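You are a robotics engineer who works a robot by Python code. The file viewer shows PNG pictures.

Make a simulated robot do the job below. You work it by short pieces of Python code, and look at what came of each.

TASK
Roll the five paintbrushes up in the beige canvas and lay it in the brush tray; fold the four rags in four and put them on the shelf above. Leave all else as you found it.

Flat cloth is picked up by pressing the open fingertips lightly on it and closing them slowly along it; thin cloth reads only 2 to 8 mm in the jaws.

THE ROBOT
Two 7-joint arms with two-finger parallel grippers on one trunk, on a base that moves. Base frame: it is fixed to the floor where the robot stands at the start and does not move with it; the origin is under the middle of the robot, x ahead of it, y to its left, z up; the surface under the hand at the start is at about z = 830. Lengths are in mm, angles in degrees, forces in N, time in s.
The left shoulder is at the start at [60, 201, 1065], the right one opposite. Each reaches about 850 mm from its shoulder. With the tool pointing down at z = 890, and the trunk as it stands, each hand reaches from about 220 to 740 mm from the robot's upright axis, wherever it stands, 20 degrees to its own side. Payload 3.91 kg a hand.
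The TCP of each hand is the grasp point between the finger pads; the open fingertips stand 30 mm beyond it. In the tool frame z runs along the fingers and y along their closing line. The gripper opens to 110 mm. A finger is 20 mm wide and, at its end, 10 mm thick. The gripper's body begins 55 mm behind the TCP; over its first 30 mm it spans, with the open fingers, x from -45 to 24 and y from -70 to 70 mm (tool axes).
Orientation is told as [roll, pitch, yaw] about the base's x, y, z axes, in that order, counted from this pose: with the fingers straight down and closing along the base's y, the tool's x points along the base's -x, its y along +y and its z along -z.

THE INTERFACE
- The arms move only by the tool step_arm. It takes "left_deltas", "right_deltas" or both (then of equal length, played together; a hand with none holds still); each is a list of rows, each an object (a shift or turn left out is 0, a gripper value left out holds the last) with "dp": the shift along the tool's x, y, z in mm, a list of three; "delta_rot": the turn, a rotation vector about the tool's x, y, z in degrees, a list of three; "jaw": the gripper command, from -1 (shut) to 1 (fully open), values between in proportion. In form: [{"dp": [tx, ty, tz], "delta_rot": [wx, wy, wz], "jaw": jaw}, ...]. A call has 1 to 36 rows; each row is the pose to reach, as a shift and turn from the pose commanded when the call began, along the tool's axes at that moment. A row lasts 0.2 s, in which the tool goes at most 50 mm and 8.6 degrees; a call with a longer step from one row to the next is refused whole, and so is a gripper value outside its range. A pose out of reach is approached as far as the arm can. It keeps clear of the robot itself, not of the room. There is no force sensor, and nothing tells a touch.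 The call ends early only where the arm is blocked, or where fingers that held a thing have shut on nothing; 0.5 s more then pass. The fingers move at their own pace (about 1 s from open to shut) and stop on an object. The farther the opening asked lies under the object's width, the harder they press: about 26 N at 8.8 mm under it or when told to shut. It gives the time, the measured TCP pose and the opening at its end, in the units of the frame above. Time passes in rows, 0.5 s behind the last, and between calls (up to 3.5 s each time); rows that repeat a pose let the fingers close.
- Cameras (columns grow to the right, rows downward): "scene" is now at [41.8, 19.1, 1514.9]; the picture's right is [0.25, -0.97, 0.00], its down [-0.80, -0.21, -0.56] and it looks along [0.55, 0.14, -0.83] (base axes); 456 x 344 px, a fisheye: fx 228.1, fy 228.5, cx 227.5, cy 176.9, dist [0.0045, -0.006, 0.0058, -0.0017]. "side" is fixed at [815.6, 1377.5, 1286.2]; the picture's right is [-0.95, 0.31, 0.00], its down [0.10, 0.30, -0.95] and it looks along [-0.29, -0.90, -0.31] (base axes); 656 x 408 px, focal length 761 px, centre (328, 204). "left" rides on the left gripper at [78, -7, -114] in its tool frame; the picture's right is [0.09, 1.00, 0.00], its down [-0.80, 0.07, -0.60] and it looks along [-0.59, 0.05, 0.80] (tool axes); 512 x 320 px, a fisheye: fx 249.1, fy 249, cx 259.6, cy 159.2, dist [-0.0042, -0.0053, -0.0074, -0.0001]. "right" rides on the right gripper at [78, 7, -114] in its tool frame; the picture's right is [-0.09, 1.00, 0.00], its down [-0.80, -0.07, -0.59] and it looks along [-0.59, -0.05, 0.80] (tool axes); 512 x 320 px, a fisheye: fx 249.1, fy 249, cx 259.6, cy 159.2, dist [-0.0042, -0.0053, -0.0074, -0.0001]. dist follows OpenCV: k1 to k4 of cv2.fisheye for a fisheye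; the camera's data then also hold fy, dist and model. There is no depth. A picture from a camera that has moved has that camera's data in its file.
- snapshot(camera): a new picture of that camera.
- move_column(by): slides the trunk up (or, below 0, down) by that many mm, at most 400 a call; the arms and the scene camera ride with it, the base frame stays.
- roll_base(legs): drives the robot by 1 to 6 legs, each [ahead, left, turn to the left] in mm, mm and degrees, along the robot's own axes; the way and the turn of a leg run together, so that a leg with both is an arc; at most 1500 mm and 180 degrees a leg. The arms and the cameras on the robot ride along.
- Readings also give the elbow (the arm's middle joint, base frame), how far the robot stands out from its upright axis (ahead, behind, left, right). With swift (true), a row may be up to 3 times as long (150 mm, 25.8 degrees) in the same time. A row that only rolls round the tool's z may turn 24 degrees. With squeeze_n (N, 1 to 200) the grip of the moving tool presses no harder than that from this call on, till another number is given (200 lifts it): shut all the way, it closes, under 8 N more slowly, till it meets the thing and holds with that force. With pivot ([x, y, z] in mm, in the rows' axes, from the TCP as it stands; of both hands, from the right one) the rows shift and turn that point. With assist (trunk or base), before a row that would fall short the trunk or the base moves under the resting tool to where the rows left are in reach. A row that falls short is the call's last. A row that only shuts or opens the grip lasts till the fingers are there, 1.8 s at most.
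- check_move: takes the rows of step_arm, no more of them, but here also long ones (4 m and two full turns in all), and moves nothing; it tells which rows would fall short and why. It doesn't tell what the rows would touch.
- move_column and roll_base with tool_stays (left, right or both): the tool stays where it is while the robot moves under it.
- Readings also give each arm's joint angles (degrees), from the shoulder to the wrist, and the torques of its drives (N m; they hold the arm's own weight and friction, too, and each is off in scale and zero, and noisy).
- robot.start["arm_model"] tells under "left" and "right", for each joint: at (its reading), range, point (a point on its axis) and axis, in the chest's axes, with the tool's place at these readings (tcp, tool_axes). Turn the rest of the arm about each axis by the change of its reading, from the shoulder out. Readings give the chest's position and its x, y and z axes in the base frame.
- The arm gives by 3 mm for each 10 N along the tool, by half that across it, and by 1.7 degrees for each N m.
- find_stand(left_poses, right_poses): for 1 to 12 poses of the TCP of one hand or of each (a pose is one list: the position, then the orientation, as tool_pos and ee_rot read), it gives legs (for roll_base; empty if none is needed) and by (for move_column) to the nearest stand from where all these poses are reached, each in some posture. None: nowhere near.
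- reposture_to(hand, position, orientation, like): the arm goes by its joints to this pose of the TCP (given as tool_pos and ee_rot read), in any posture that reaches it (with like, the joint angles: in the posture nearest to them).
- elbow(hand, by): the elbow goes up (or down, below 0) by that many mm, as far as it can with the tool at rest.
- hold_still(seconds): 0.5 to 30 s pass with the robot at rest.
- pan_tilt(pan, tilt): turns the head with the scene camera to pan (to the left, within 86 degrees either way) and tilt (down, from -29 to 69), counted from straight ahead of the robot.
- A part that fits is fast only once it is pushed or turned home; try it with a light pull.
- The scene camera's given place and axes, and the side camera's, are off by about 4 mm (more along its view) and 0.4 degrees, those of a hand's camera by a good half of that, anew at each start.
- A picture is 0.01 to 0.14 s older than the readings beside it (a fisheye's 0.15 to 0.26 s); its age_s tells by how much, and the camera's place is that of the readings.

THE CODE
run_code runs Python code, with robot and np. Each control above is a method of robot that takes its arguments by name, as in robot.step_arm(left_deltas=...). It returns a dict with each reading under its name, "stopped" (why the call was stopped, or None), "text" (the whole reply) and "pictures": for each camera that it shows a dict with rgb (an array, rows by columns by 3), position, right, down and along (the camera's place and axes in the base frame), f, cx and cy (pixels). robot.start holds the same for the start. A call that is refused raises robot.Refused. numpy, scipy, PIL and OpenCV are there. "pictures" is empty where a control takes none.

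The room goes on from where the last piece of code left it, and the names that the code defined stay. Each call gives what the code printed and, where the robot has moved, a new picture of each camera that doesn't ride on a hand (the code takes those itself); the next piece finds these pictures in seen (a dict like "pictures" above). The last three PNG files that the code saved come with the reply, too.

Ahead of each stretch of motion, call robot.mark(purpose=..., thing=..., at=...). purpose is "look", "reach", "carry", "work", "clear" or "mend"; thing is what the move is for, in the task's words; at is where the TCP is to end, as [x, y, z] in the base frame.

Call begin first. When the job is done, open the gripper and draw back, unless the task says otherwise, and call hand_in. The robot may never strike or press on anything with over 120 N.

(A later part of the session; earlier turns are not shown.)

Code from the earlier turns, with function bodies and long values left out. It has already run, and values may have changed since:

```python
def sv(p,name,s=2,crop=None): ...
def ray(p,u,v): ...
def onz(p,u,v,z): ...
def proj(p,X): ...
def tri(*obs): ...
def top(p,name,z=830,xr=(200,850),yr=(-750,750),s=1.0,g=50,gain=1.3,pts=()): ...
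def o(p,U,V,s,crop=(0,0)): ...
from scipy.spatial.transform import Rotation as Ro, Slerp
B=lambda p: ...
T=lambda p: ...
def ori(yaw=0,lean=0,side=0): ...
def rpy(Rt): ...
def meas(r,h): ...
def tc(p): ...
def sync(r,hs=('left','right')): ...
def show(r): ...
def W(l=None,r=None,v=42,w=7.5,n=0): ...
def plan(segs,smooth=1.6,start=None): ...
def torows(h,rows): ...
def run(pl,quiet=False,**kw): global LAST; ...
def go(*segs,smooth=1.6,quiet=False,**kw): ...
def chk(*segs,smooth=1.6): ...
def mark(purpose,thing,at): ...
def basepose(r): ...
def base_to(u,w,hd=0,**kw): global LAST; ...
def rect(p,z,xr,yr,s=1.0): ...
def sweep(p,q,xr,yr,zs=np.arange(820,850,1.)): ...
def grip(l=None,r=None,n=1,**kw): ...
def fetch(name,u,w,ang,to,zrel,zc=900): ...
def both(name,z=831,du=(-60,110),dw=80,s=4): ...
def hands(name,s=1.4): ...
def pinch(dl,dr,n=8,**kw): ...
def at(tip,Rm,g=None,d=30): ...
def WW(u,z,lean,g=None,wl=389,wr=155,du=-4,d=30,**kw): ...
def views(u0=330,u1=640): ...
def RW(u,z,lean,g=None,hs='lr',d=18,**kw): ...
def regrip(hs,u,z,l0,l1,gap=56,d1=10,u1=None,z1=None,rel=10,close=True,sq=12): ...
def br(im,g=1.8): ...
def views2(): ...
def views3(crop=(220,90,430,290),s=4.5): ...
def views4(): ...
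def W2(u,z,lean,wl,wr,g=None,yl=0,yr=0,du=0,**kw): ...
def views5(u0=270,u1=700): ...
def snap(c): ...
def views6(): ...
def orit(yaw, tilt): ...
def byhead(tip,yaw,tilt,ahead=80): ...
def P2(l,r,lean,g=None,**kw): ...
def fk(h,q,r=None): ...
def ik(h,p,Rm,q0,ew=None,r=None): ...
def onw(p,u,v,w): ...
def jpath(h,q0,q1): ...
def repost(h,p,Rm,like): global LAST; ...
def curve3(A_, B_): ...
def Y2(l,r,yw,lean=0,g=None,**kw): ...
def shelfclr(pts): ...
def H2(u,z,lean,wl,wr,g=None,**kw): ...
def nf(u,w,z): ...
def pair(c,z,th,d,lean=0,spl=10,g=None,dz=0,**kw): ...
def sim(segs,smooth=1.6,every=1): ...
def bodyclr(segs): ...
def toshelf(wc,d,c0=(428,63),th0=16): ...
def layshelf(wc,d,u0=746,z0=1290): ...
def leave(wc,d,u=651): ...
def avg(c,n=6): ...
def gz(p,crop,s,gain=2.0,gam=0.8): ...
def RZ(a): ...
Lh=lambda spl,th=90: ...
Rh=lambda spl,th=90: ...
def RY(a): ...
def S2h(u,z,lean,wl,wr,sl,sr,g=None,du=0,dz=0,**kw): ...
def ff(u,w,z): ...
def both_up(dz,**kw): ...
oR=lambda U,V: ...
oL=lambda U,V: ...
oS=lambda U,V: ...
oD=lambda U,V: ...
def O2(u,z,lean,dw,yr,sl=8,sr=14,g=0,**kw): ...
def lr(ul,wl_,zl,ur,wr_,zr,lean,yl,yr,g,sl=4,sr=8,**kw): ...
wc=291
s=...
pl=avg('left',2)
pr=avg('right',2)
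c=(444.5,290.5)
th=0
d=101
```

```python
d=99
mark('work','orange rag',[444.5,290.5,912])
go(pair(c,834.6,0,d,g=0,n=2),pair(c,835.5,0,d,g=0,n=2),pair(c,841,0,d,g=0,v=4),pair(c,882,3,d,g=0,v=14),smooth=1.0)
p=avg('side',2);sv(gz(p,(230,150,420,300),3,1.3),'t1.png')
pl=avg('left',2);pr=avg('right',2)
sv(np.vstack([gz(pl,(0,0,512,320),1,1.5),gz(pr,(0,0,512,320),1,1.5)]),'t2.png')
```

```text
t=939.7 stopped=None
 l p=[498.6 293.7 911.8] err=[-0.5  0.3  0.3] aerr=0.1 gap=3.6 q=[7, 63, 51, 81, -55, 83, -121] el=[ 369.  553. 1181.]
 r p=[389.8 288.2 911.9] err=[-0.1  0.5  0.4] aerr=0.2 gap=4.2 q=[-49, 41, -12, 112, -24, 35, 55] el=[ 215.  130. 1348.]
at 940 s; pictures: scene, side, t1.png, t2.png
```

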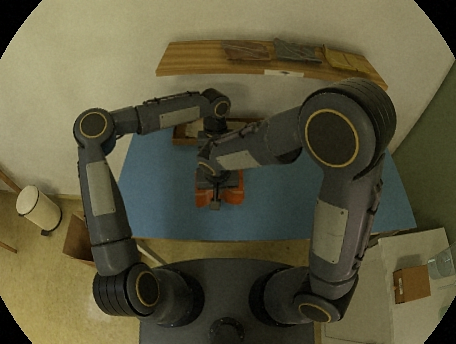

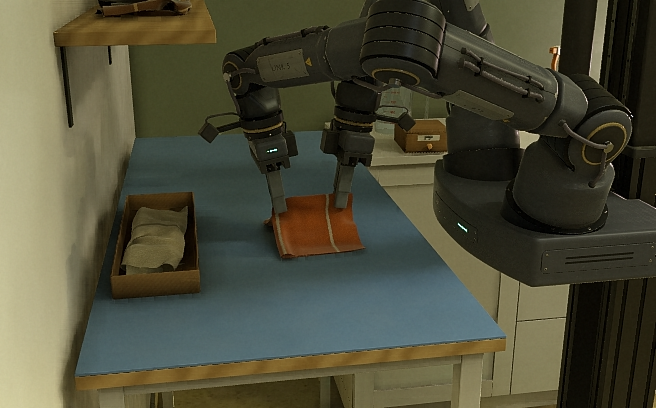

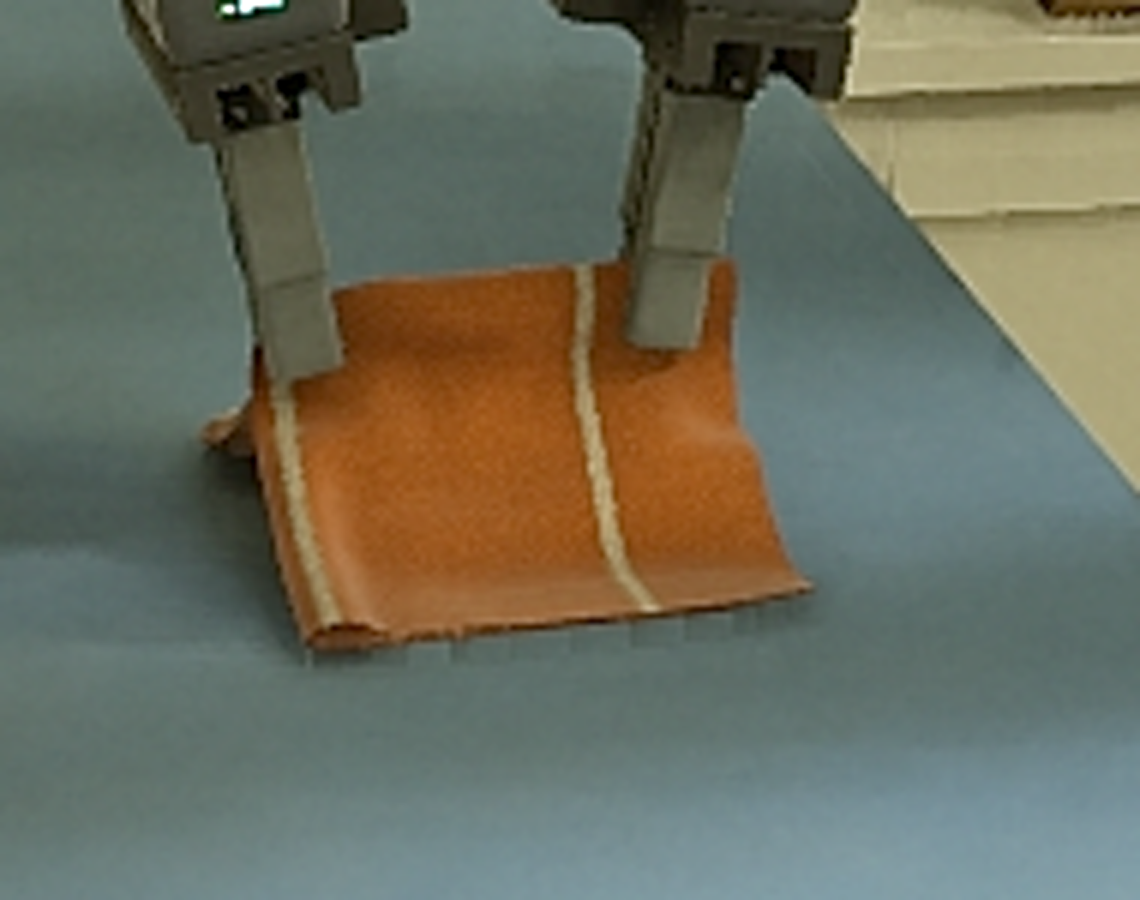

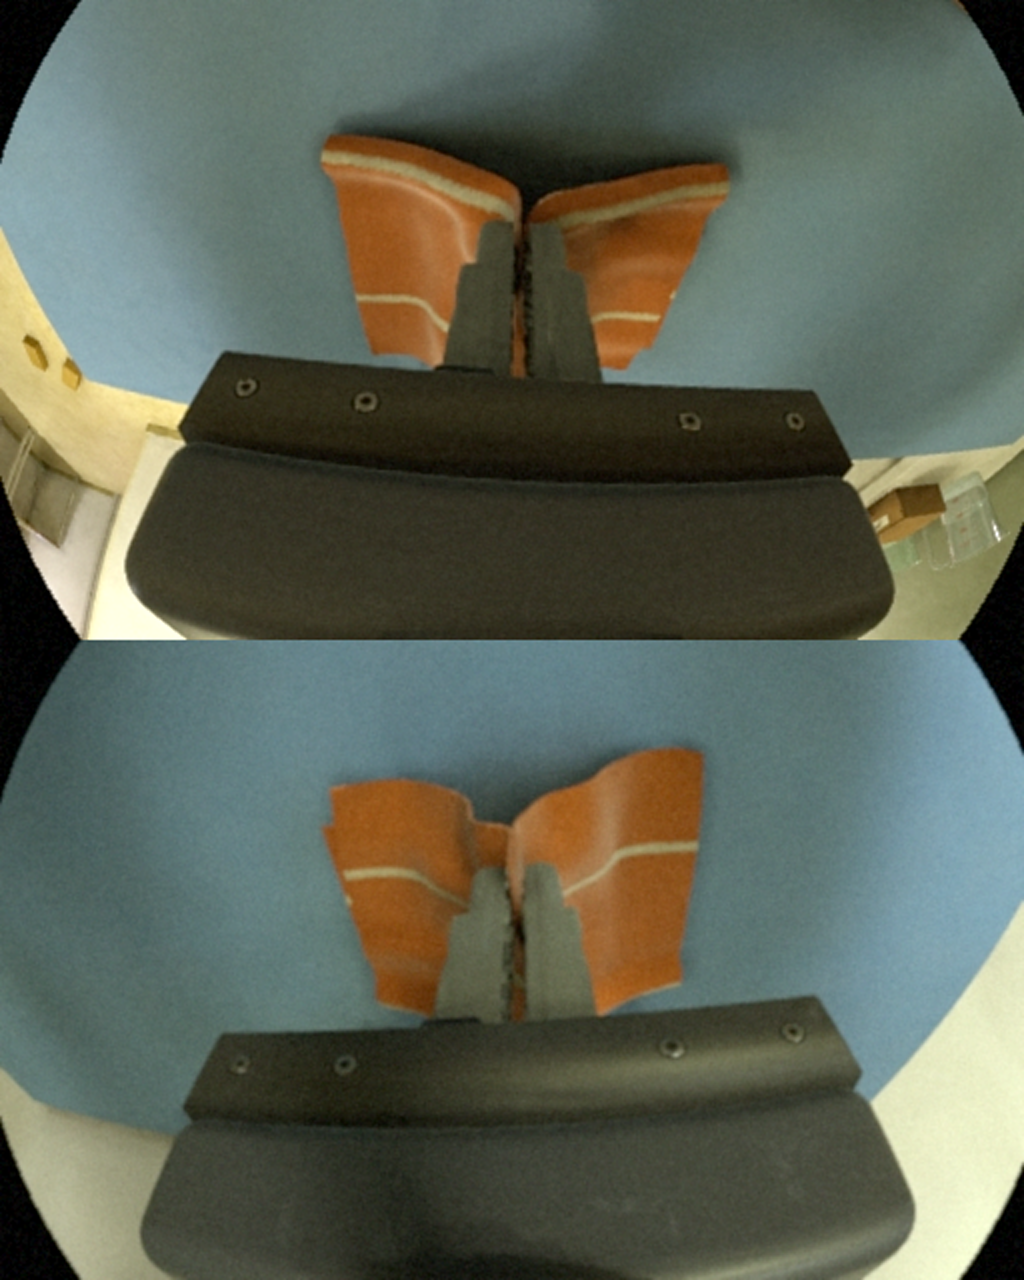

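```python
ws=373
s=toshelf(ws,d,(432,290.5))
chk(*s)
sim(s+layshelf(ws,d,744,1290)+leave(ws,d),3)
p=avg('scene',3)
top(p,'t1.png',1200,(540,820),(-260,500),1.6,50)
```

```text
l tcp[491, 300, 954] q=[8, 58, 52, 81, -51, 85, -115] e=0 el=[355, 563, 1205] sh=71 | r tcp[384, 281, 954] q=[-47, 34, -9, 112, -24, 41, 47] e=0 el=[198, 95, 1361] sh=246
 3 | l tcp[485, 305, 978] q=[8, 54, 53, 83, -48, 85, -110] e=0 el=[343, 570, 1221] sh=76 | r tcp[382, 277, 978] q=[-46, 30, -7, 111, -23, 45, 40] e=0 el=[187, 76, 1367] sh=248
 4 | l tcp[478, 311, 998] q=[10, 51, 54, 84, -46, 85, -104] e=0 el=[329, 579, 1237] sh=87 | r tcp[381, 273, 998] q=[-45, 27, -5, 111, -23, 48, 33] e=0 el=[179, 60, 1370] sh=250
 5 | l tcp[470, 317, 1014] q=[11, 47, 55, 87, -44, 83, -98] e=0 el=[314, 588, 1251] sh=102 | r tcp[381, 270, 1013] q=[-44, 24, -3, 110, -23, 50, 26] e=0 el=[173, 47, 1372] sh=251
 6 | l tcp[462, 324, 1028] q=[13, 43, 55, 90, -42, 81, -92] e=0 el=[296, 597, 1266] sh=120 | r tcp[382, 266, 1026] q=[-42, 23, -1, 110, -23, 51, 18] e=0 el=[168, 37, 1373] sh=253
 7 | l tcp[454, 330, 1042] q=[14, 39, 56, 92, -39, 79, -86] e=0 el=[276, 604, 1281] sh=139 | r tcp[383, 263, 1039] q=[-40, 21, 0, 109, -23, 53, 9] e=0 el=[162, 27, 1374] sh=255
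 8 | l tcp[446, 337, 1055] q=[16, 34, 56, 94, -37, 77, -80] e=0 el=[255, 608, 1295] sh=158 | r tcp[385, 260, 1052] q=[-39, 19, 2, 108, -22, 54, 1] e=0 el=[157, 17, 1374] sh=257
 9 | l tcp[438, 344, 1069] q=[17, 30, 56, 96, -35, 76, -74] e=0 el=[233, 611, 1309] sh=179 | r tcp[386, 257, 1065] q=[-37, 17, 3, 107, -21, 56, -8] e=0 el=[152, 9, 1374] sh=259
10 | l tcp[431, 350, 1085] q=[19, 25, 57, 98, -33, 74, -69] e=0 el=[207, 612, 1323] sh=201 | r tcp[388, 255, 1081] q=[-36, 16, 5, 106, -21, 58, -16] e=0 el=[147, 3, 1374] sh=264
11 | l tcp[426, 358, 1106] q=[21, 19, 58, 99, -30, 72, -66] e=0 el=[176, 611, 1336] sh=227 | r tcp[392, 257, 1102] q=[-37, 15, 6, 104, -23, 60, -21] e=0 el=[141, -1, 1375] sh=275
12 | l tcp[424, 367, 1132] q=[24, 12, 58, 100, -27, 69, -65] e=0 el=[139, 605, 1350] sh=257 | r tcp[398, 262, 1128] q=[-38, 14, 7, 101, -25, 61, -24] e=0 el=[135, -4, 1375] sh=290
13 | l tcp[424, 375, 1161] q=[26, 5, 58, 101, -23, 65, -66] e=0 el=[97, 592, 1362] sh=288 | r tcp[406, 269, 1159] q=[-40, 13, 8, 98, -29, 63, -27] e=0 el=[131, -4, 1376] sh=310
14 | l tcp[424, 384, 1190] q=[28, -2, 55, 101, -19, 61, -68] e=0 el=[59, 575, 1370] sh=316 | r tcp[414, 277, 1189] q=[-42, 13, 9, 95, -33, 64, -30] e=0 el=[128, -4, 1377] sh=328
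15 | l tcp[430, 393, 1221] q=[28, -7, 53, 100, -17, 58, -69] e=0 el=[35, 562, 1372] sh=339 | r tcp[426, 284, 1220] q=[-43, 13, 9, 91, -37, 64, -32] e=0 el=[127, -2, 1377] sh=343
16 | l tcp[442, 401, 1252] q=[28, -9, 52, 97, -17, 55, -70] e=0 el=[25, 556, 1372] sh=355 | r tcp[441, 292, 1252] q=[-45, 14, 9, 87, -42, 64, -33] e=0 el=[130, 4, 1378] sh=355
17 | l tcp[460, 409, 1284] q=[28, -9, 51, 94, -19, 52, -71] e=0 el=[26, 557, 1372] sh=363 | r tcp[460, 300, 1284] q=[-46, 16, 9, 83, -47, 63, -34] e=0 el=[135, 12, 1378] sh=363
18 | l tcp[485, 416, 1310] q=[29, -6, 53, 90, -23, 49, -71] e=0 el=[40, 564, 1372] sh=361 | r tcp[485, 306, 1310] q=[-46, 18, 8, 78, -51, 61, -34] e=0 el=[143, 23, 1378] sh=361
19 | l tcp[514, 421, 1327] q=[28, -1, 54, 87, -31, 46, -68] e=0 el=[64, 577, 1369] sh=349 | r tcp[514, 311, 1327] q=[-46, 21, 7, 74, -55, 58, -35] e=0 el=[155, 35, 1376] sh=349
20 | l tcp[549, 424, 1334] q=[25, 5, 54, 84, -41, 43, -64] e=0 el=[97, 592, 1363] sh=326 | r tcp[549, 315, 1334] q=[-44, 24, 6, 70, -58, 53, -36] e=0 el=[171, 48, 1373] sh=326
21 | l tcp[584, 426, 1337] q=[21, 10, 52, 80, -49, 40, -61] e=0 el=[129, 600, 1355] sh=300 | r tcp[584, 317, 1337] q=[-43, 28, 5, 67, -60, 49, -36] e=0 el=[188, 60, 1367] sh=300
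22 | l tcp[616, 427, 1336] q=[18, 15, 49, 77, -56, 37, -58] e=0 el=[157, 603, 1347] sh=274 | r tcp[616, 318, 1336] q=[-41, 31, 3, 63, -62, 44, -36] e=0 el=[204, 71, 1361] sh=274
23 | l tcp[646, 428, 1333] q=[15, 20, 47, 75, -61, 34, -56] e=0 el=[182, 603, 1339] sh=249 | r tcp[646, 318, 1333] q=[-39, 35, 2, 60, -64, 40, -36] e=0 el=[220, 81, 1353] sh=249
24 | l tcp[672, 428, 1328] q=[13, 23, 44, 72, -66, 30, -54] e=0 el=[203, 600, 1331] sh=225 | r tcp[672, 318, 1328] q=[-38, 38, 1, 57, -66, 36, -35] e=0 el=[235, 91, 1344] sh=225
25 | l tcp[694, 428, 1323] q=[12, 27, 42, 69, -70, 28, -53] e=0 el=[221, 597, 1323] sh=204 | r tcp[694, 318, 1323] q=[-37, 41, 0, 54, -67, 33, -34] e=0 el=[249, 99, 1335] sh=204
26 | l tcp[708, 428, 1315] q=[11, 29, 40, 68, -73, 25, -51] e=0 el=[232, 595, 1318] sh=187 | r tcp[708, 318, 1315] q=[-36, 43, -1, 53, -69, 31, -33] e=0 el=[257, 104, 1329] sh=187
27 | l tcp[713, 428, 1306] q=[10, 29, 39, 69, -75, 23, -48] e=0 el=[234, 594, 1317] sh=176 | r tcp[713, 318, 1306] q=[-36, 43, -3, 54, -71, 29, -30] e=0 el=[259, 107, 1327] sh=175
28 | l tcp[708, 428, 1297] q=[11, 28, 38, 71, -75, 23, -46] e=0 el=[229, 595, 1319] sh=173 | r tcp[708, 318, 1297] q=[-37, 43, -4, 57, -72, 29, -28] e=0 el=[255, 105, 1331] sh=173
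29 | l tcp[697, 428, 1291] q=[12, 27, 38, 74, -74, 23, -46] e=0 el=[220, 597, 1323] sh=177 | r tcp[697, 318, 1291] q=[-37, 41, -3, 59, -71, 29, -27] e=0 el=[248, 101, 1336] sh=177
30 | l tcp[684, 428, 1286] q=[13, 25, 40, 76, -71, 25, -48] e=0 el=[211, 600, 1327] sh=185 | r tcp[684, 318, 1286] q=[-38, 39, -2, 62, -69, 32, -29] e=0 el=[241, 95, 1340] sh=185
31 | l tcp[671, 428, 1278] q=[15, 24, 42, 78, -67, 28, -51] e=0 el=[203, 603, 1329] sh=193 | r tcp[671, 318, 1278] q=[-37, 38, -1, 63, -67, 34, -31] e=0 el=[237, 89, 1344] sh=193
32 | l tcp[659, 428, 1269] q=[16, 23, 44, 79, -63, 31, -53] e=0 el=[198, 606, 1331] sh=198 | r tcp[659, 318, 1269] q=[-37, 37, 1, 65, -63, 37, -33] e=0 el=[234, 84, 1346] sh=198
33 | l tcp[649, 428, 1258] q=[17, 22, 45, 80, -60, 34, -55] e=0 el=[194, 607, 1331] sh=201 | r tcp[649, 318, 1258] q=[-36, 36, 3, 66, -61, 39, -34] e=0 el=[232, 80, 1347] sh=201
34 | l tcp[641, 428, 1247] q=[18, 22, 46, 81, -57, 36, -56] e=0 el=[191, 609, 1332] sh=202 | r tcp[641, 318, 1247] q=[-36, 36, 4, 67, -58, 41, -36] e=0 el=[232, 77, 1347] sh=202
35 | l tcp[634, 428, 1236] q=[19, 22, 46, 82, -56, 38, -57] e=0 el=[190, 610, 1332] sh=201 | r tcp[634, 318, 1236] q=[-35, 36, 5, 68, -56, 43, -37] e=0 el=[232, 75, 1347] sh=201
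36 | l tcp[630, 428, 1229] q=[19, 22, 47, 82, -54, 40, -57] e=0 el=[189, 611, 1332] sh=201 | r tcp[630, 318, 1229] q=[-35, 36, 6, 68, -55, 44, -37] e=0 el=[233, 74, 1347] sh=200
37 | l tcp[627, 428, 1226] q=[19, 22, 47, 82, -54, 40, -58] e=0 el=[189, 611, 1332] sh=200 | r tcp[627, 318, 1226] q=[-35, 35, 6, 69, -54, 45, -37] e=0 el=[233, 73, 1347] sh=200
38 | l tcp[626, 428, 1226] q=[19, 21, 47, 82, -53, 41, -58] e=0 el=[188, 611, 1332] sh=202 | r tcp[626, 318, 1226] q=[-35, 35, 6, 69, -54, 45, -37] e=0 el=[232, 72, 1347] sh=202
39 | l tcp[621, 428, 1229] q=[20, 20, 47, 83, -53, 41, -58] e=0 el=[183, 611, 1334] sh=207 | r tcp[621, 318, 1229] q=[-35, 35, 6, 69, -54, 45, -37] e=0 el=[228, 71, 1349] sh=207
40 | l tcp[612, 428, 1233] q=[21, 19, 48, 84, -52, 41, -58] e=0 el=[174, 611, 1337] sh=215 | r tcp[612, 318, 1233] q=[-36, 33, 6, 70, -54, 46, -36] e=0 el=[222, 68, 1352] sh=215
41 | l tcp[599, 429, 1238] q=[22, 16, 49, 86, -49, 41, -59] e=0 el=[160, 610, 1342] sh=229 | r tcp[599, 317, 1238] q=[-37, 32, 6, 72, -54, 47, -36] e=0 el=[214, 63, 1357] sh=229
42 | l tcp[580, 434, 1245] q=[25, 13, 51, 87, -44, 42, -62] e=0 el=[140, 607, 1349] sh=248 | r tcp[580, 316, 1245] q=[-38, 29, 7, 74, -53, 49, -36] e=0 el=[202, 56, 1362] sh=248
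43 | l tcp[554, 441, 1253] q=[28, 8, 52, 89, -36, 44, -67] e=0 el=[113, 601, 1357] sh=273 | r tcp[554, 313, 1253] q=[-39, 26, 8, 76, -51, 52, -36] e=0 el=[189, 47, 1367] sh=272
44 | l tcp[530, 450, 1260] q=[31, 3, 51, 89, -28, 47, -73] e=0 el=[87, 589, 1364] sh=296 | r tcp[530, 311, 1260] q=[-40, 24, 9, 77, -49, 56, -36] e=0 el=[177, 39, 1370] sh=295
45 | l tcp[515, 456, 1264] q=[32, 0, 50, 90, -22, 49, -77] e=0 el=[71, 580, 1368] sh=311 | r tcp[515, 309, 1264] q=[-40, 23, 10, 78, -48, 59, -36] e=0 el=[170, 34, 1372] sh=309
46 | l tcp[509, 458, 1266] q=[33, -1, 50, 90, -20, 50, -78] e=0 el=[65, 577, 1369] sh=317 | r tcp[509, 308, 1266] q=[-41, 22, 10, 78, -47, 60, -37] e=0 el=[167, 32, 1373] sh=314
at 940 s; pictures: scene, side, t1.png
```

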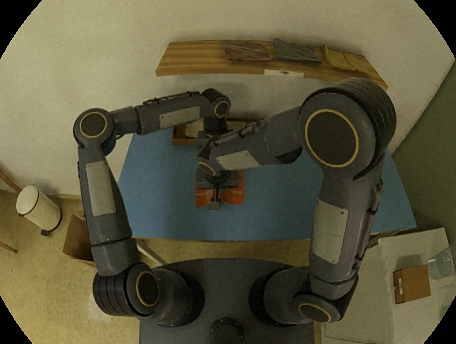

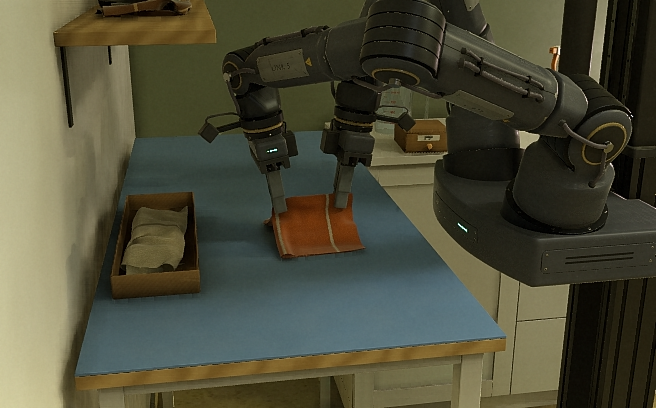

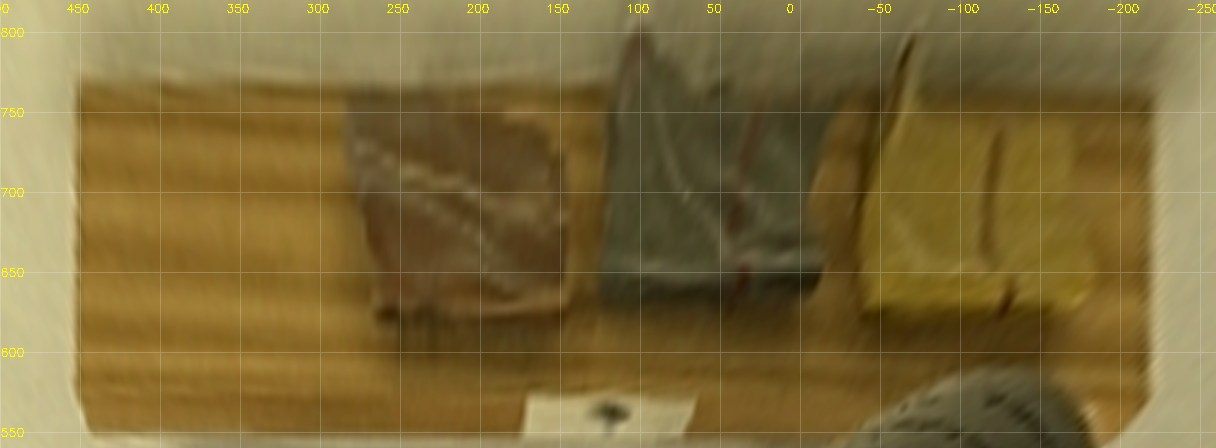

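```python
chk(*s)
mark('carry','orange rag',[719,ws,1316])
go(*s)
p=avg('side',2);sv(gz(p,(30,0,330,120),3,1.6),'t1.png')
pl=avg('left',2);pr=avg('right',2)
sv(np.vstack([gz(pl,(0,0,512,320),1,1.3),gz(pr,(0,0,512,320),1,1.3)]),'t2.png')
```

```text
27 rows: every row is in reach
t=945.9 stopped=None
 l p=[ 719.1  427.4 1315.6] err=[-0.  -0.3 -0.5] aerr=0.3 gap=3.4 q=[14, 33, 49, 66, -80, 28, -50] el=[ 247.  606. 1303.]
 r p=[ 719.3  318.7 1315.9] err=[ 0.2  0.4 -0.2] aerr=0.3 gap=3.9 q=[-35, 44, 1, 51, -70, 30, -33] el=[ 264.  105. 1324.]
at 947 s; pictures: scene, side, t1.png, t2.png
```

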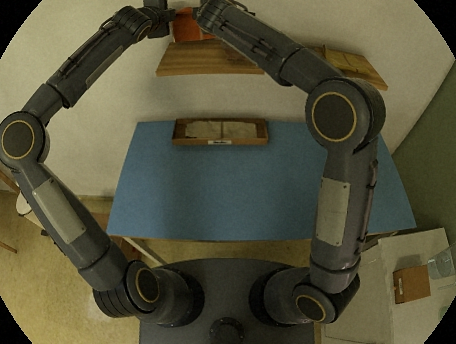

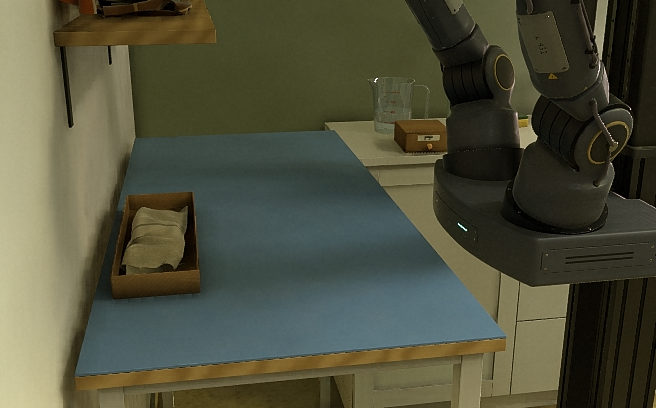

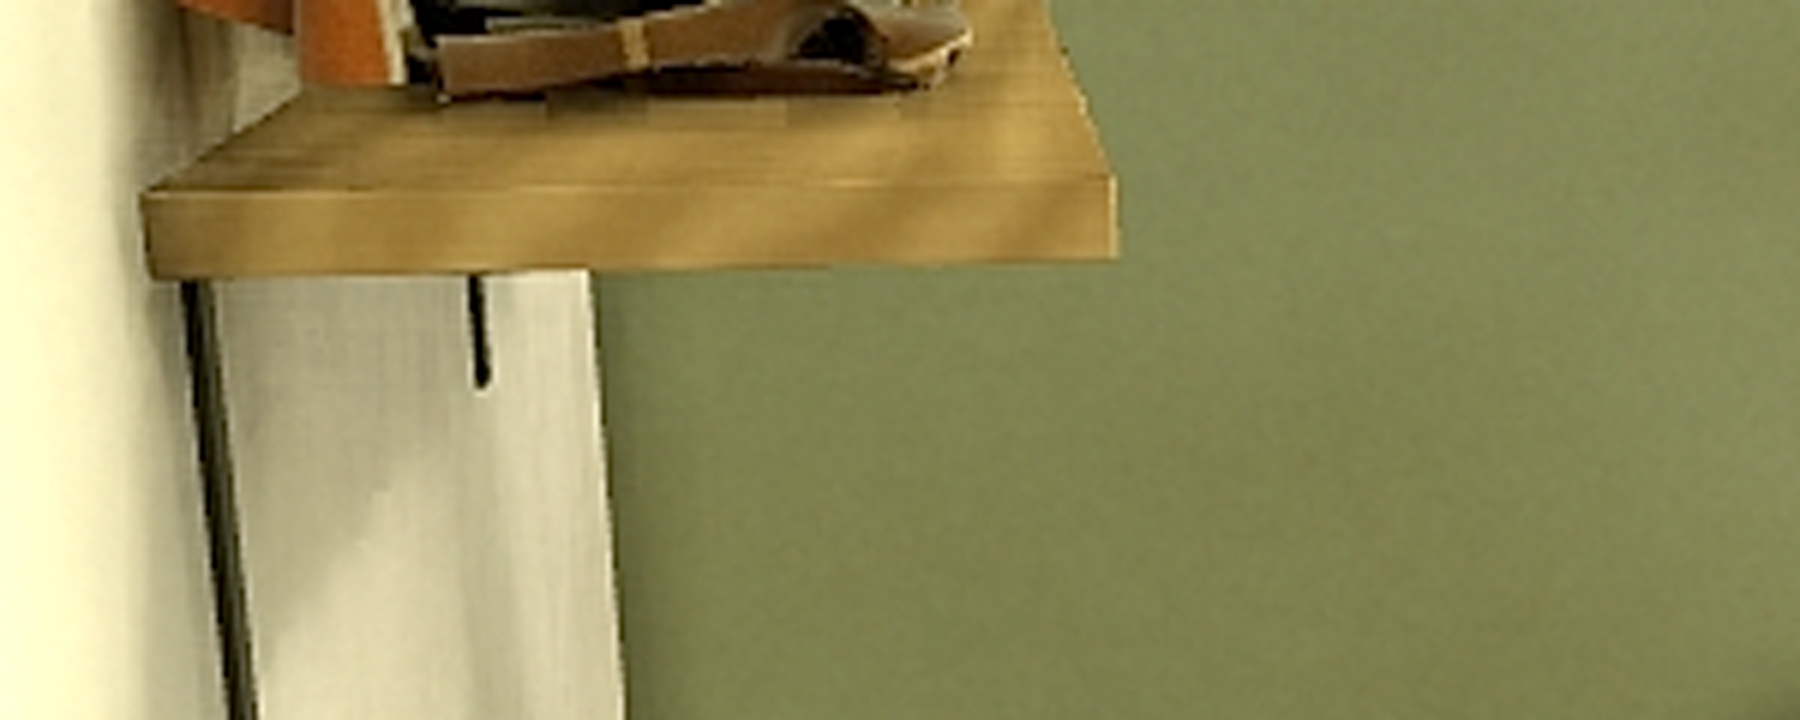

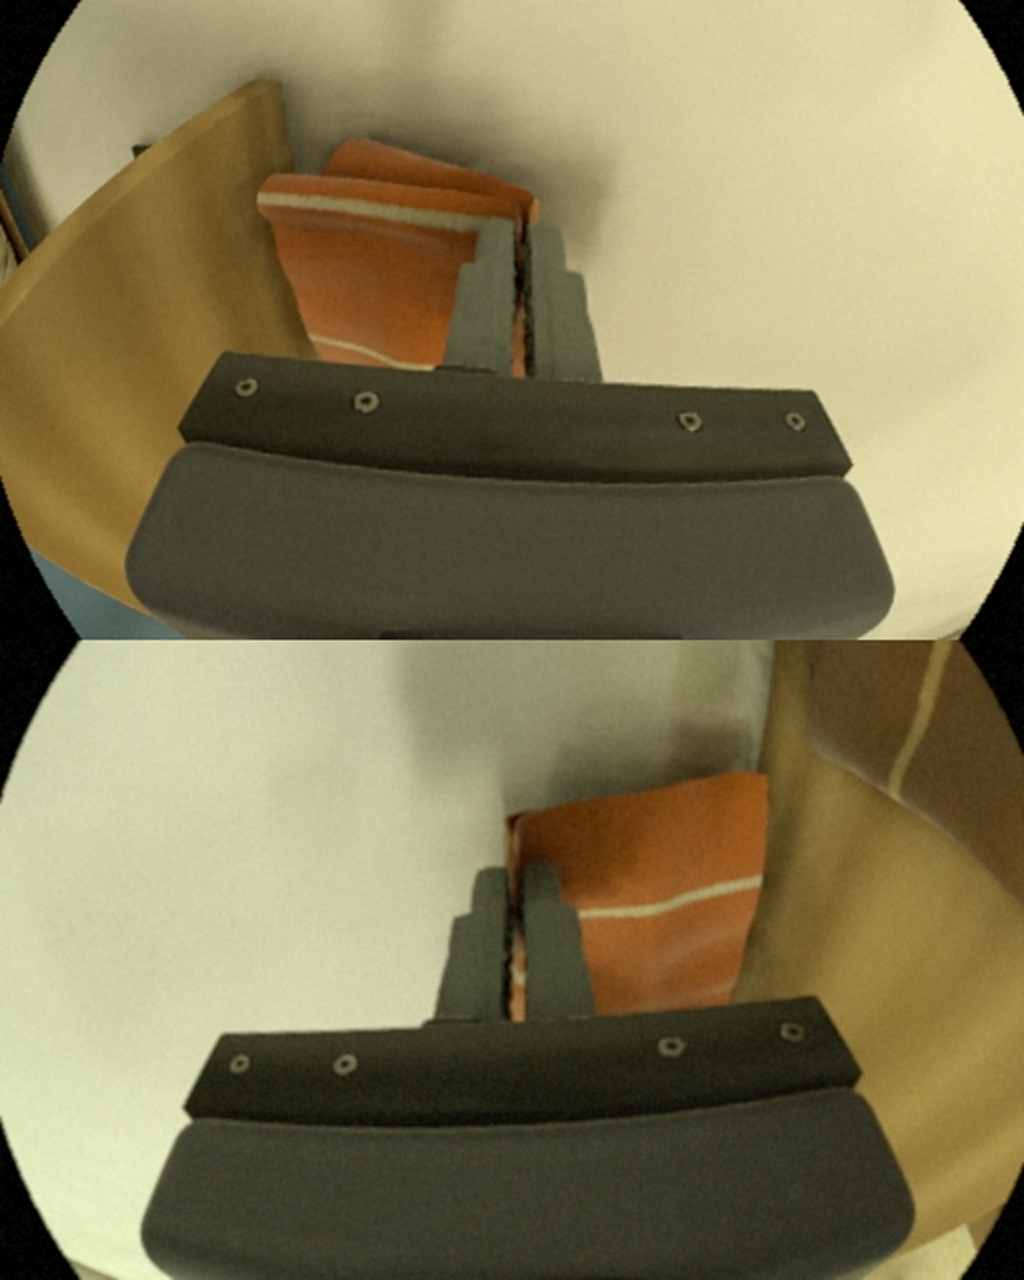

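```python
mark('carry','orange rag',[627,ws,1225])
go(*layshelf(ws,d,744,1290),smooth=1.2)
p=avg('side',2);sv(gz(p,(30,0,330,120),3,1.6),'t1.png')
pl=avg('left',2);pr=avg('right',2)
sv(np.vstack([gz(pl,(0,0,512,320),1,1.3),gz(pr,(0,0,512,320),1,1.3)]),'t2.png')
```

```text
t=949.4 stopped=None
 l p=[ 627.1  428.  1224.6] err=[0.  0.3 0.2] aerr=0.3 gap=3.4 q=[25, 24, 56, 83, -59, 43, -55] el=[ 194.  624. 1322.]
 r p=[ 626.2  318.3 1224.1] err=[-0.9 -0.  -0.3] aerr=0.4 gap=3.9 q=[-34, 35, 7, 70, -55, 44, -37] el=[ 230.   70. 1348.]
at 949 s; pictures: scene, side, t1.png, t2.png
```

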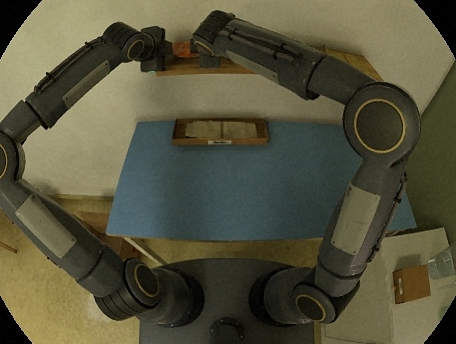

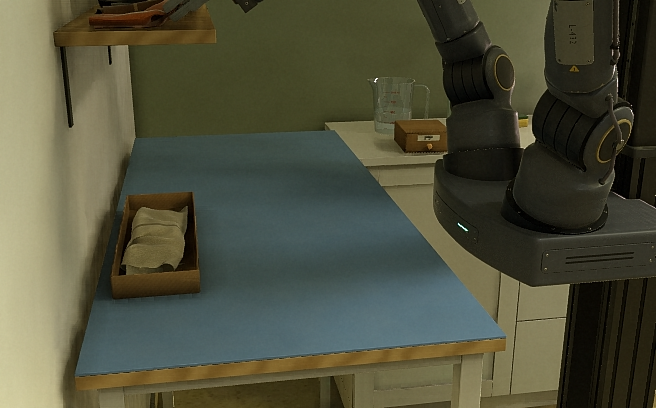

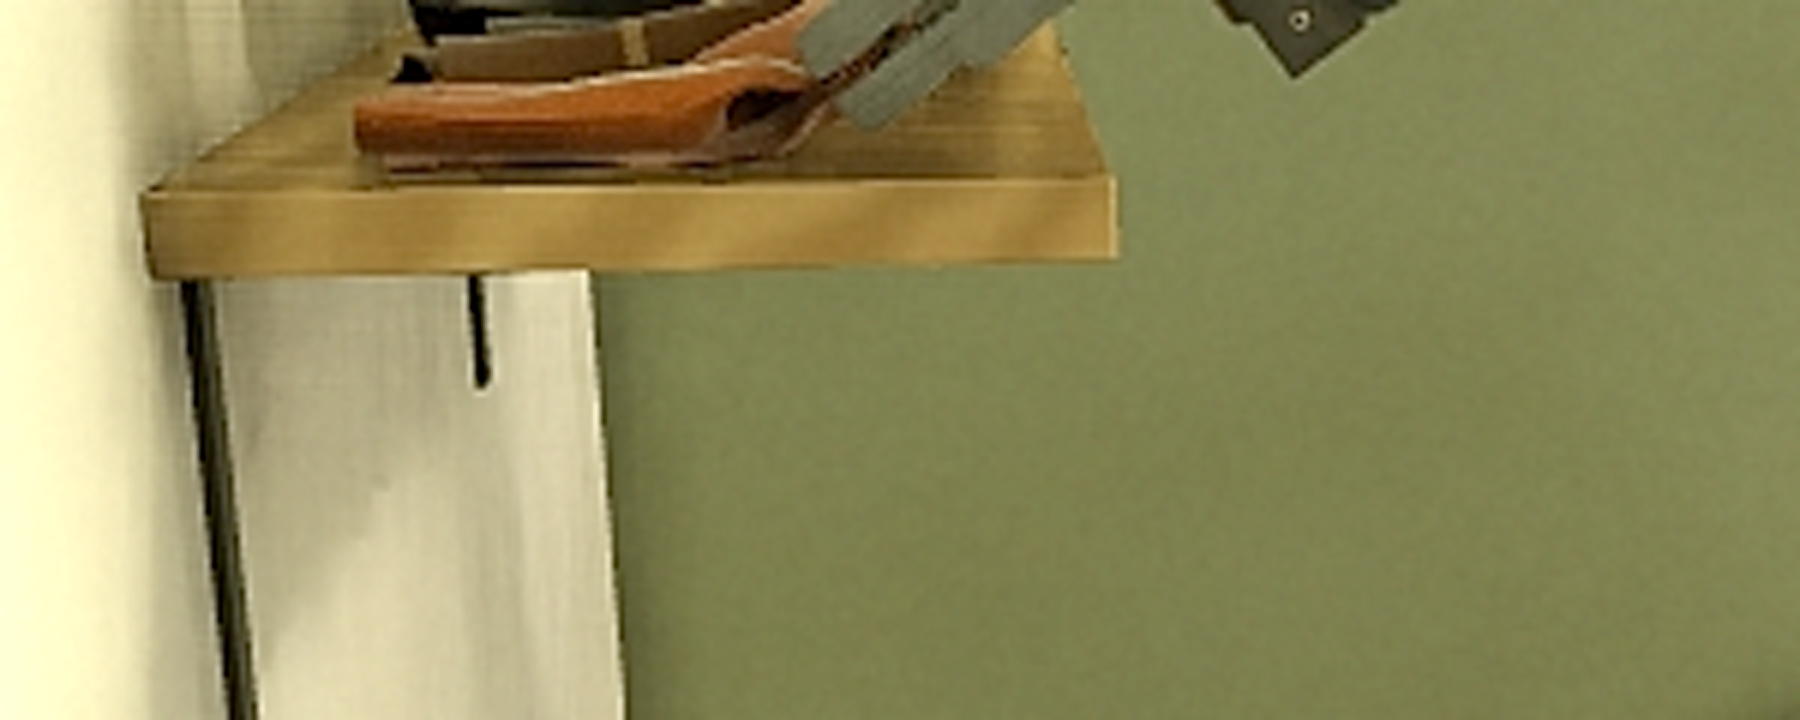

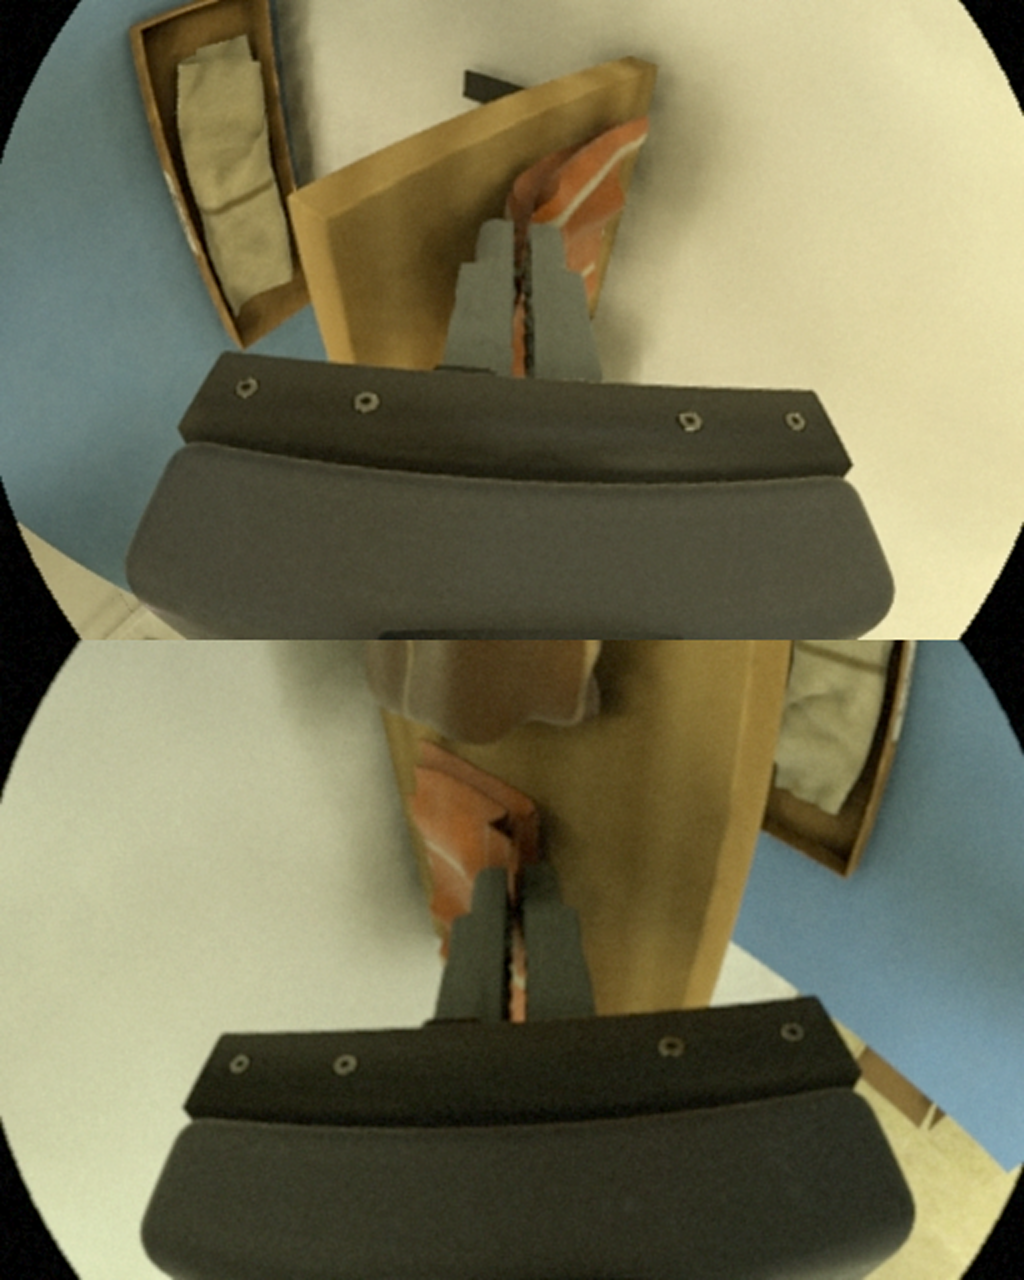

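```python
mark('clear','orange rag',[509,ws+10,1266])
go(*leave(ws,d),smooth=1.2)
p=avg('side',2);sv(gz(p,(30,0,330,120),3,1.6),'t1.png')
pl=avg('left',2);pr=avg('right',2)
sv(np.vstack([gz(pl,(0,0,512,320),1,1.3),gz(pr,(0,0,512,320),1,1.3)]),'t2.png')
```

```text
t=961.7 stopped=None
 l p=[ 508.5  457.6 1265.5] err=[-0.2 -0.1 -0. ] aerr=0.3 gap=40.6 q=[51, -3, 66, 90, -17, 49, -80] el=[  60.  569. 1372.]
 r p=[ 507.9  307.7 1265.1] err=[-0.9 -0.6 -0.4] aerr=0.2 gap=39.8 q=[-40, 22, 11, 78, -48, 59, -36] el=[ 166.   29. 1373.]
at 962 s; pictures: scene, side, t1.png, t2.png
```

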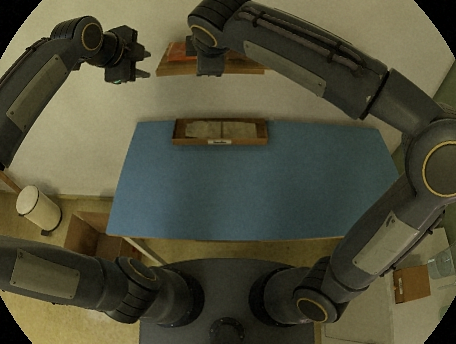

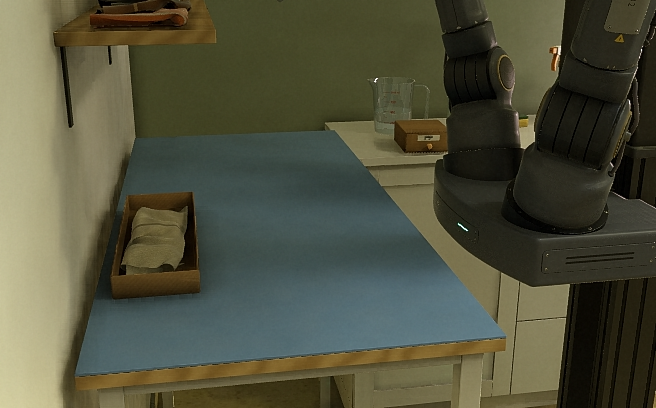

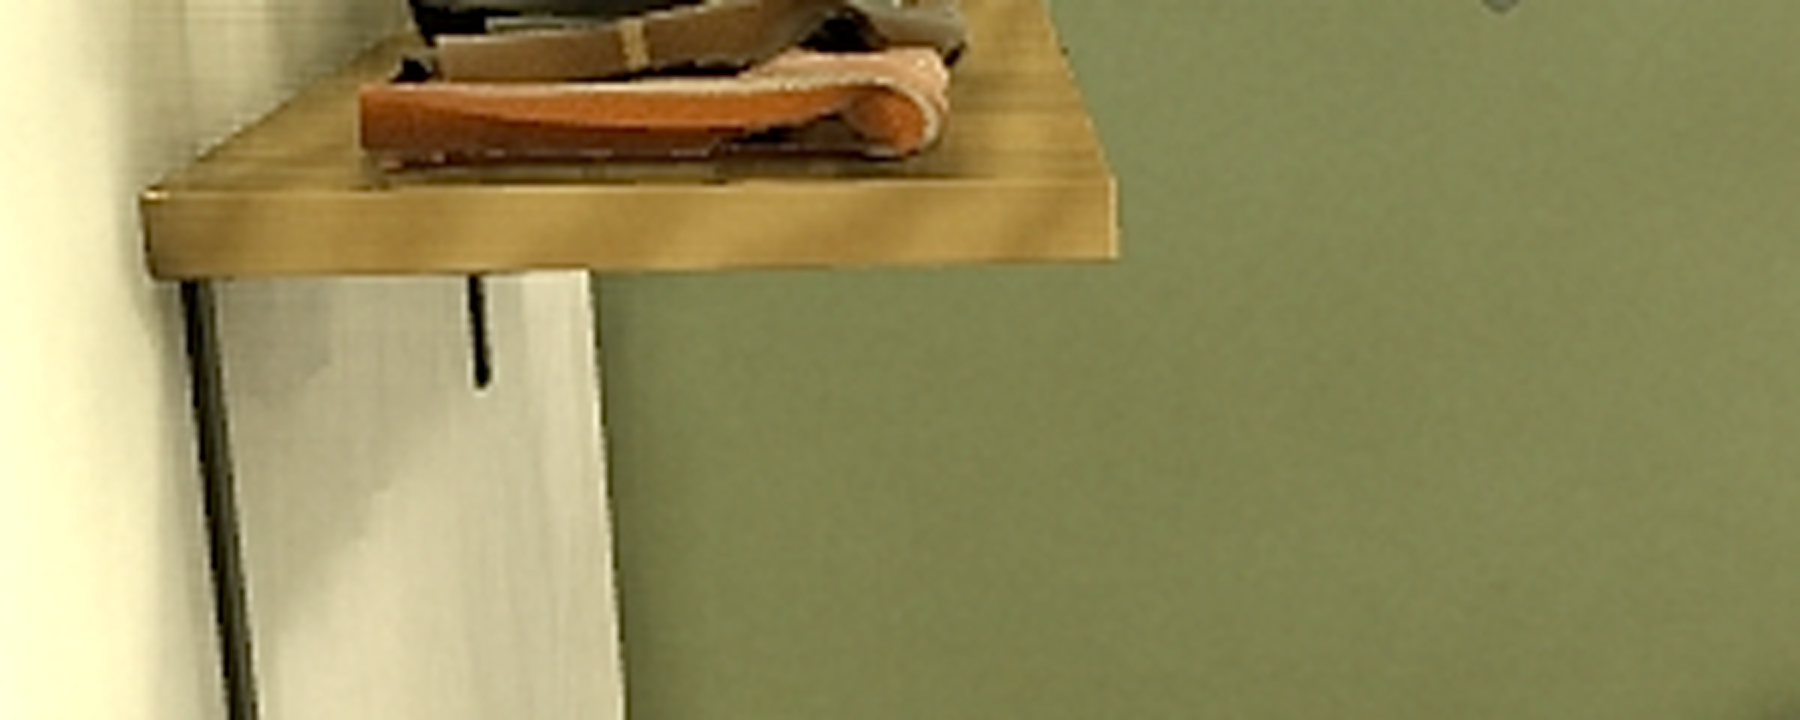

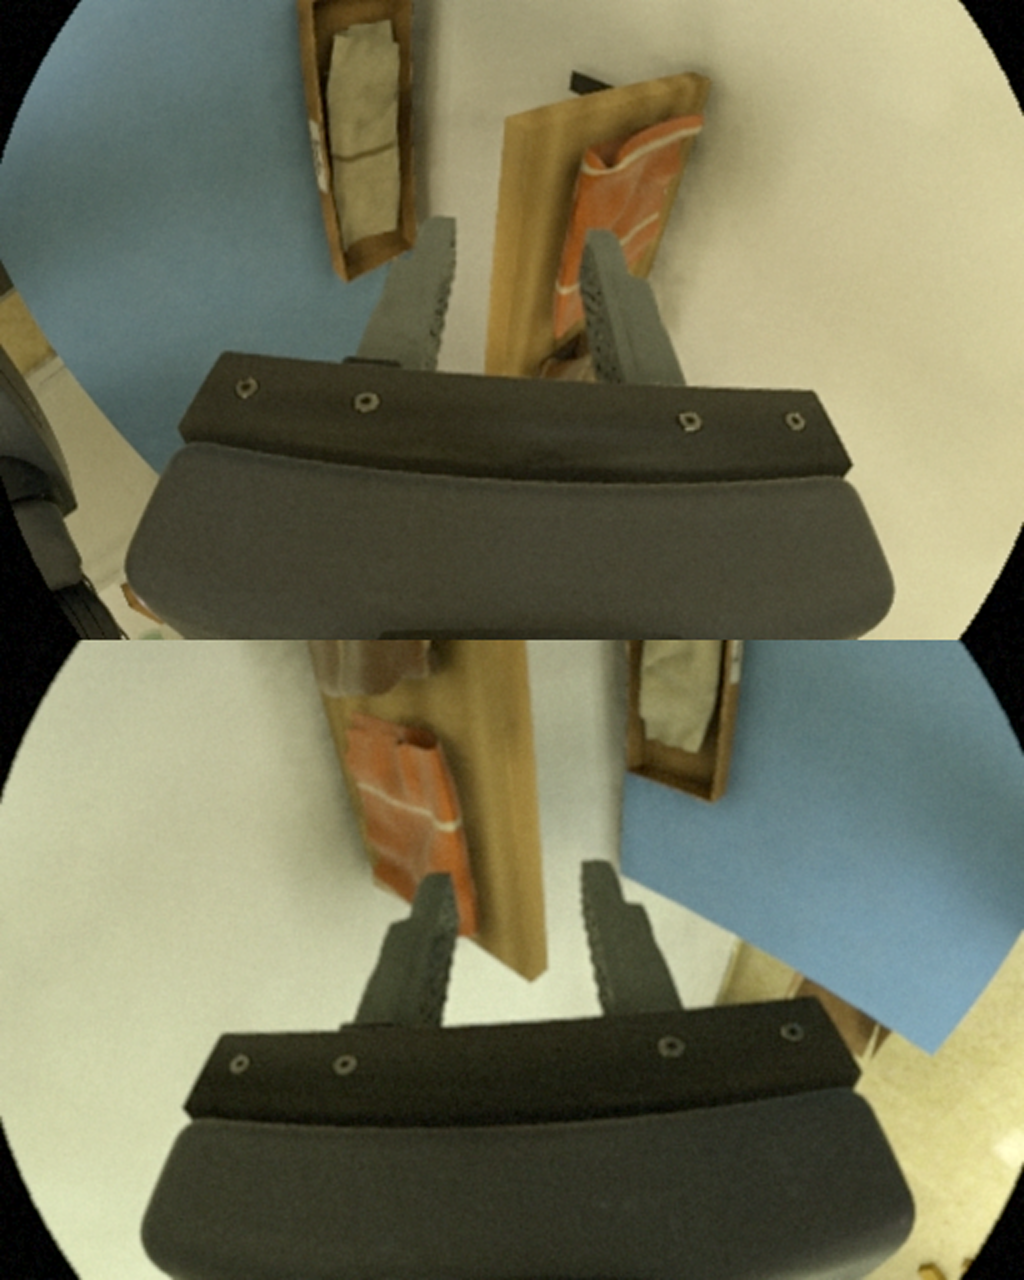

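```python
top(pl,'t1.png',1203,(570,800),(250,480),3.5,20,gain=1.3)
top(pr,'t2.png',1203,(570,800),(250,480),3.5,20,gain=1.3)
Ry=lambda a:Ro.from_euler('y',a,degrees=True).as_matrix()
s=[W(l=at([480,480,1200],ori(-84,-34),80),r=at([480,240,1200],ori(84,-34),80),v=40),W(l=at([430,500,1060],ori(-70,-10),110),r=at([430,60,1060],ori(70,-10),110),v=40)]
chk(*s);sim(s,3)
```

```text
10 rows: every row is in reach
 0 | l tcp[506, 459, 1263] q=[51, -2, 67, 90, -19, 50, -78] e=0 el=[62, 570, 1371] sh=317 | r tcp[506, 304, 1263] q=[-40, 22, 11, 78, -47, 61, -36] e=0 el=[166, 30, 1373] sh=315
 1 | l tcp[497, 463, 1255] q=[52, -4, 67, 91, -19, 52, -77] e=0 el=[57, 564, 1373] sh=319 | r tcp[497, 291, 1255] q=[-40, 21, 10, 80, -46, 63, -35] e=0 el=[161, 25, 1374] sh=317
 2 | l tcp[484, 470, 1243] q=[53, -5, 67, 92, -19, 55, -74] e=0 el=[51, 556, 1375] sh=319 | r tcp[484, 270, 1243] q=[-39, 19, 10, 82, -45, 66, -34] e=0 el=[154, 17, 1375] sh=318
 3 | l tcp[470, 477, 1225] q=[54, -6, 67, 94, -20, 58, -71] e=0 el=[48, 551, 1376] sh=315 | r tcp[470, 243, 1225] q=[-38, 16, 9, 86, -42, 69, -33] e=0 el=[144, 5, 1375] sh=314
 4 | l tcp[459, 482, 1205] q=[55, -6, 68, 96, -21, 61, -67] e=0 el=[50, 553, 1376] sh=307 | r tcp[459, 215, 1205] q=[-36, 14, 8, 89, -39, 70, -33] e=0 el=[135, -7, 1375] sh=306
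 5 | l tcp[452, 486, 1184] q=[56, -4, 70, 98, -24, 63, -63] e=0 el=[57, 561, 1374] sh=294 | r tcp[452, 186, 1184] q=[-33, 11, 6, 93, -36, 70, -35] e=0 el=[125, -18, 1374] sh=293
 6 | l tcp[446, 489, 1163] q=[56, -1, 71, 99, -26, 65, -59] e=0 el=[67, 576, 1370] sh=280 | r tcp[446, 157, 1163] q=[-30, 9, 4, 97, -33, 68, -37] e=0 el=[117, -27, 1373] sh=278
 7 | l tcp[439, 492, 1141] q=[55, 2, 70, 101, -29, 67, -54] e=0 el=[79, 591, 1364] sh=266 | r tcp[439, 128, 1141] q=[-26, 8, 2, 100, -30, 68, -40] e=0 el=[110, -34, 1372] sh=264
 8 | l tcp[433, 496, 1120] q=[53, 6, 69, 102, -31, 69, -50] e=0 el=[90, 605, 1357] sh=252 | r tcp[433, 100, 1120] q=[-23, 7, 0, 102, -27, 67, -43] e=0 el=[106, -39, 1371] sh=249
 9 | l tcp[429, 498, 1103] q=[52, 8, 68, 103, -32, 70, -48] e=0 el=[100, 614, 1352] sh=241 | r tcp[429, 78, 1103] q=[-20, 6, -2, 103, -25, 66, -46] e=0 el=[105, -41, 1370] sh=237
10 | l tcp[426, 499, 1093] q=[51, 9, 67, 104, -33, 70, -46] e=0 el=[105, 620, 1349] sh=234 | r tcp[426, 65, 1093] q=[-18, 6, -3, 104, -24, 66, -48] e=0 el=[105, -42, 1370] sh=230
11 | l tcp[425, 500, 1090] q=[51, 10, 67, 104, -33, 70, -46] e=0 el=[108, 622, 1347] sh=232 | r tcp[425, 60, 1090] q=[-18, 6, -4, 104, -23, 66, -49] e=0 el=[105, -43, 1370] sh=228
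at 962 s; pictures: scene, side, t1.png, t2.png
```

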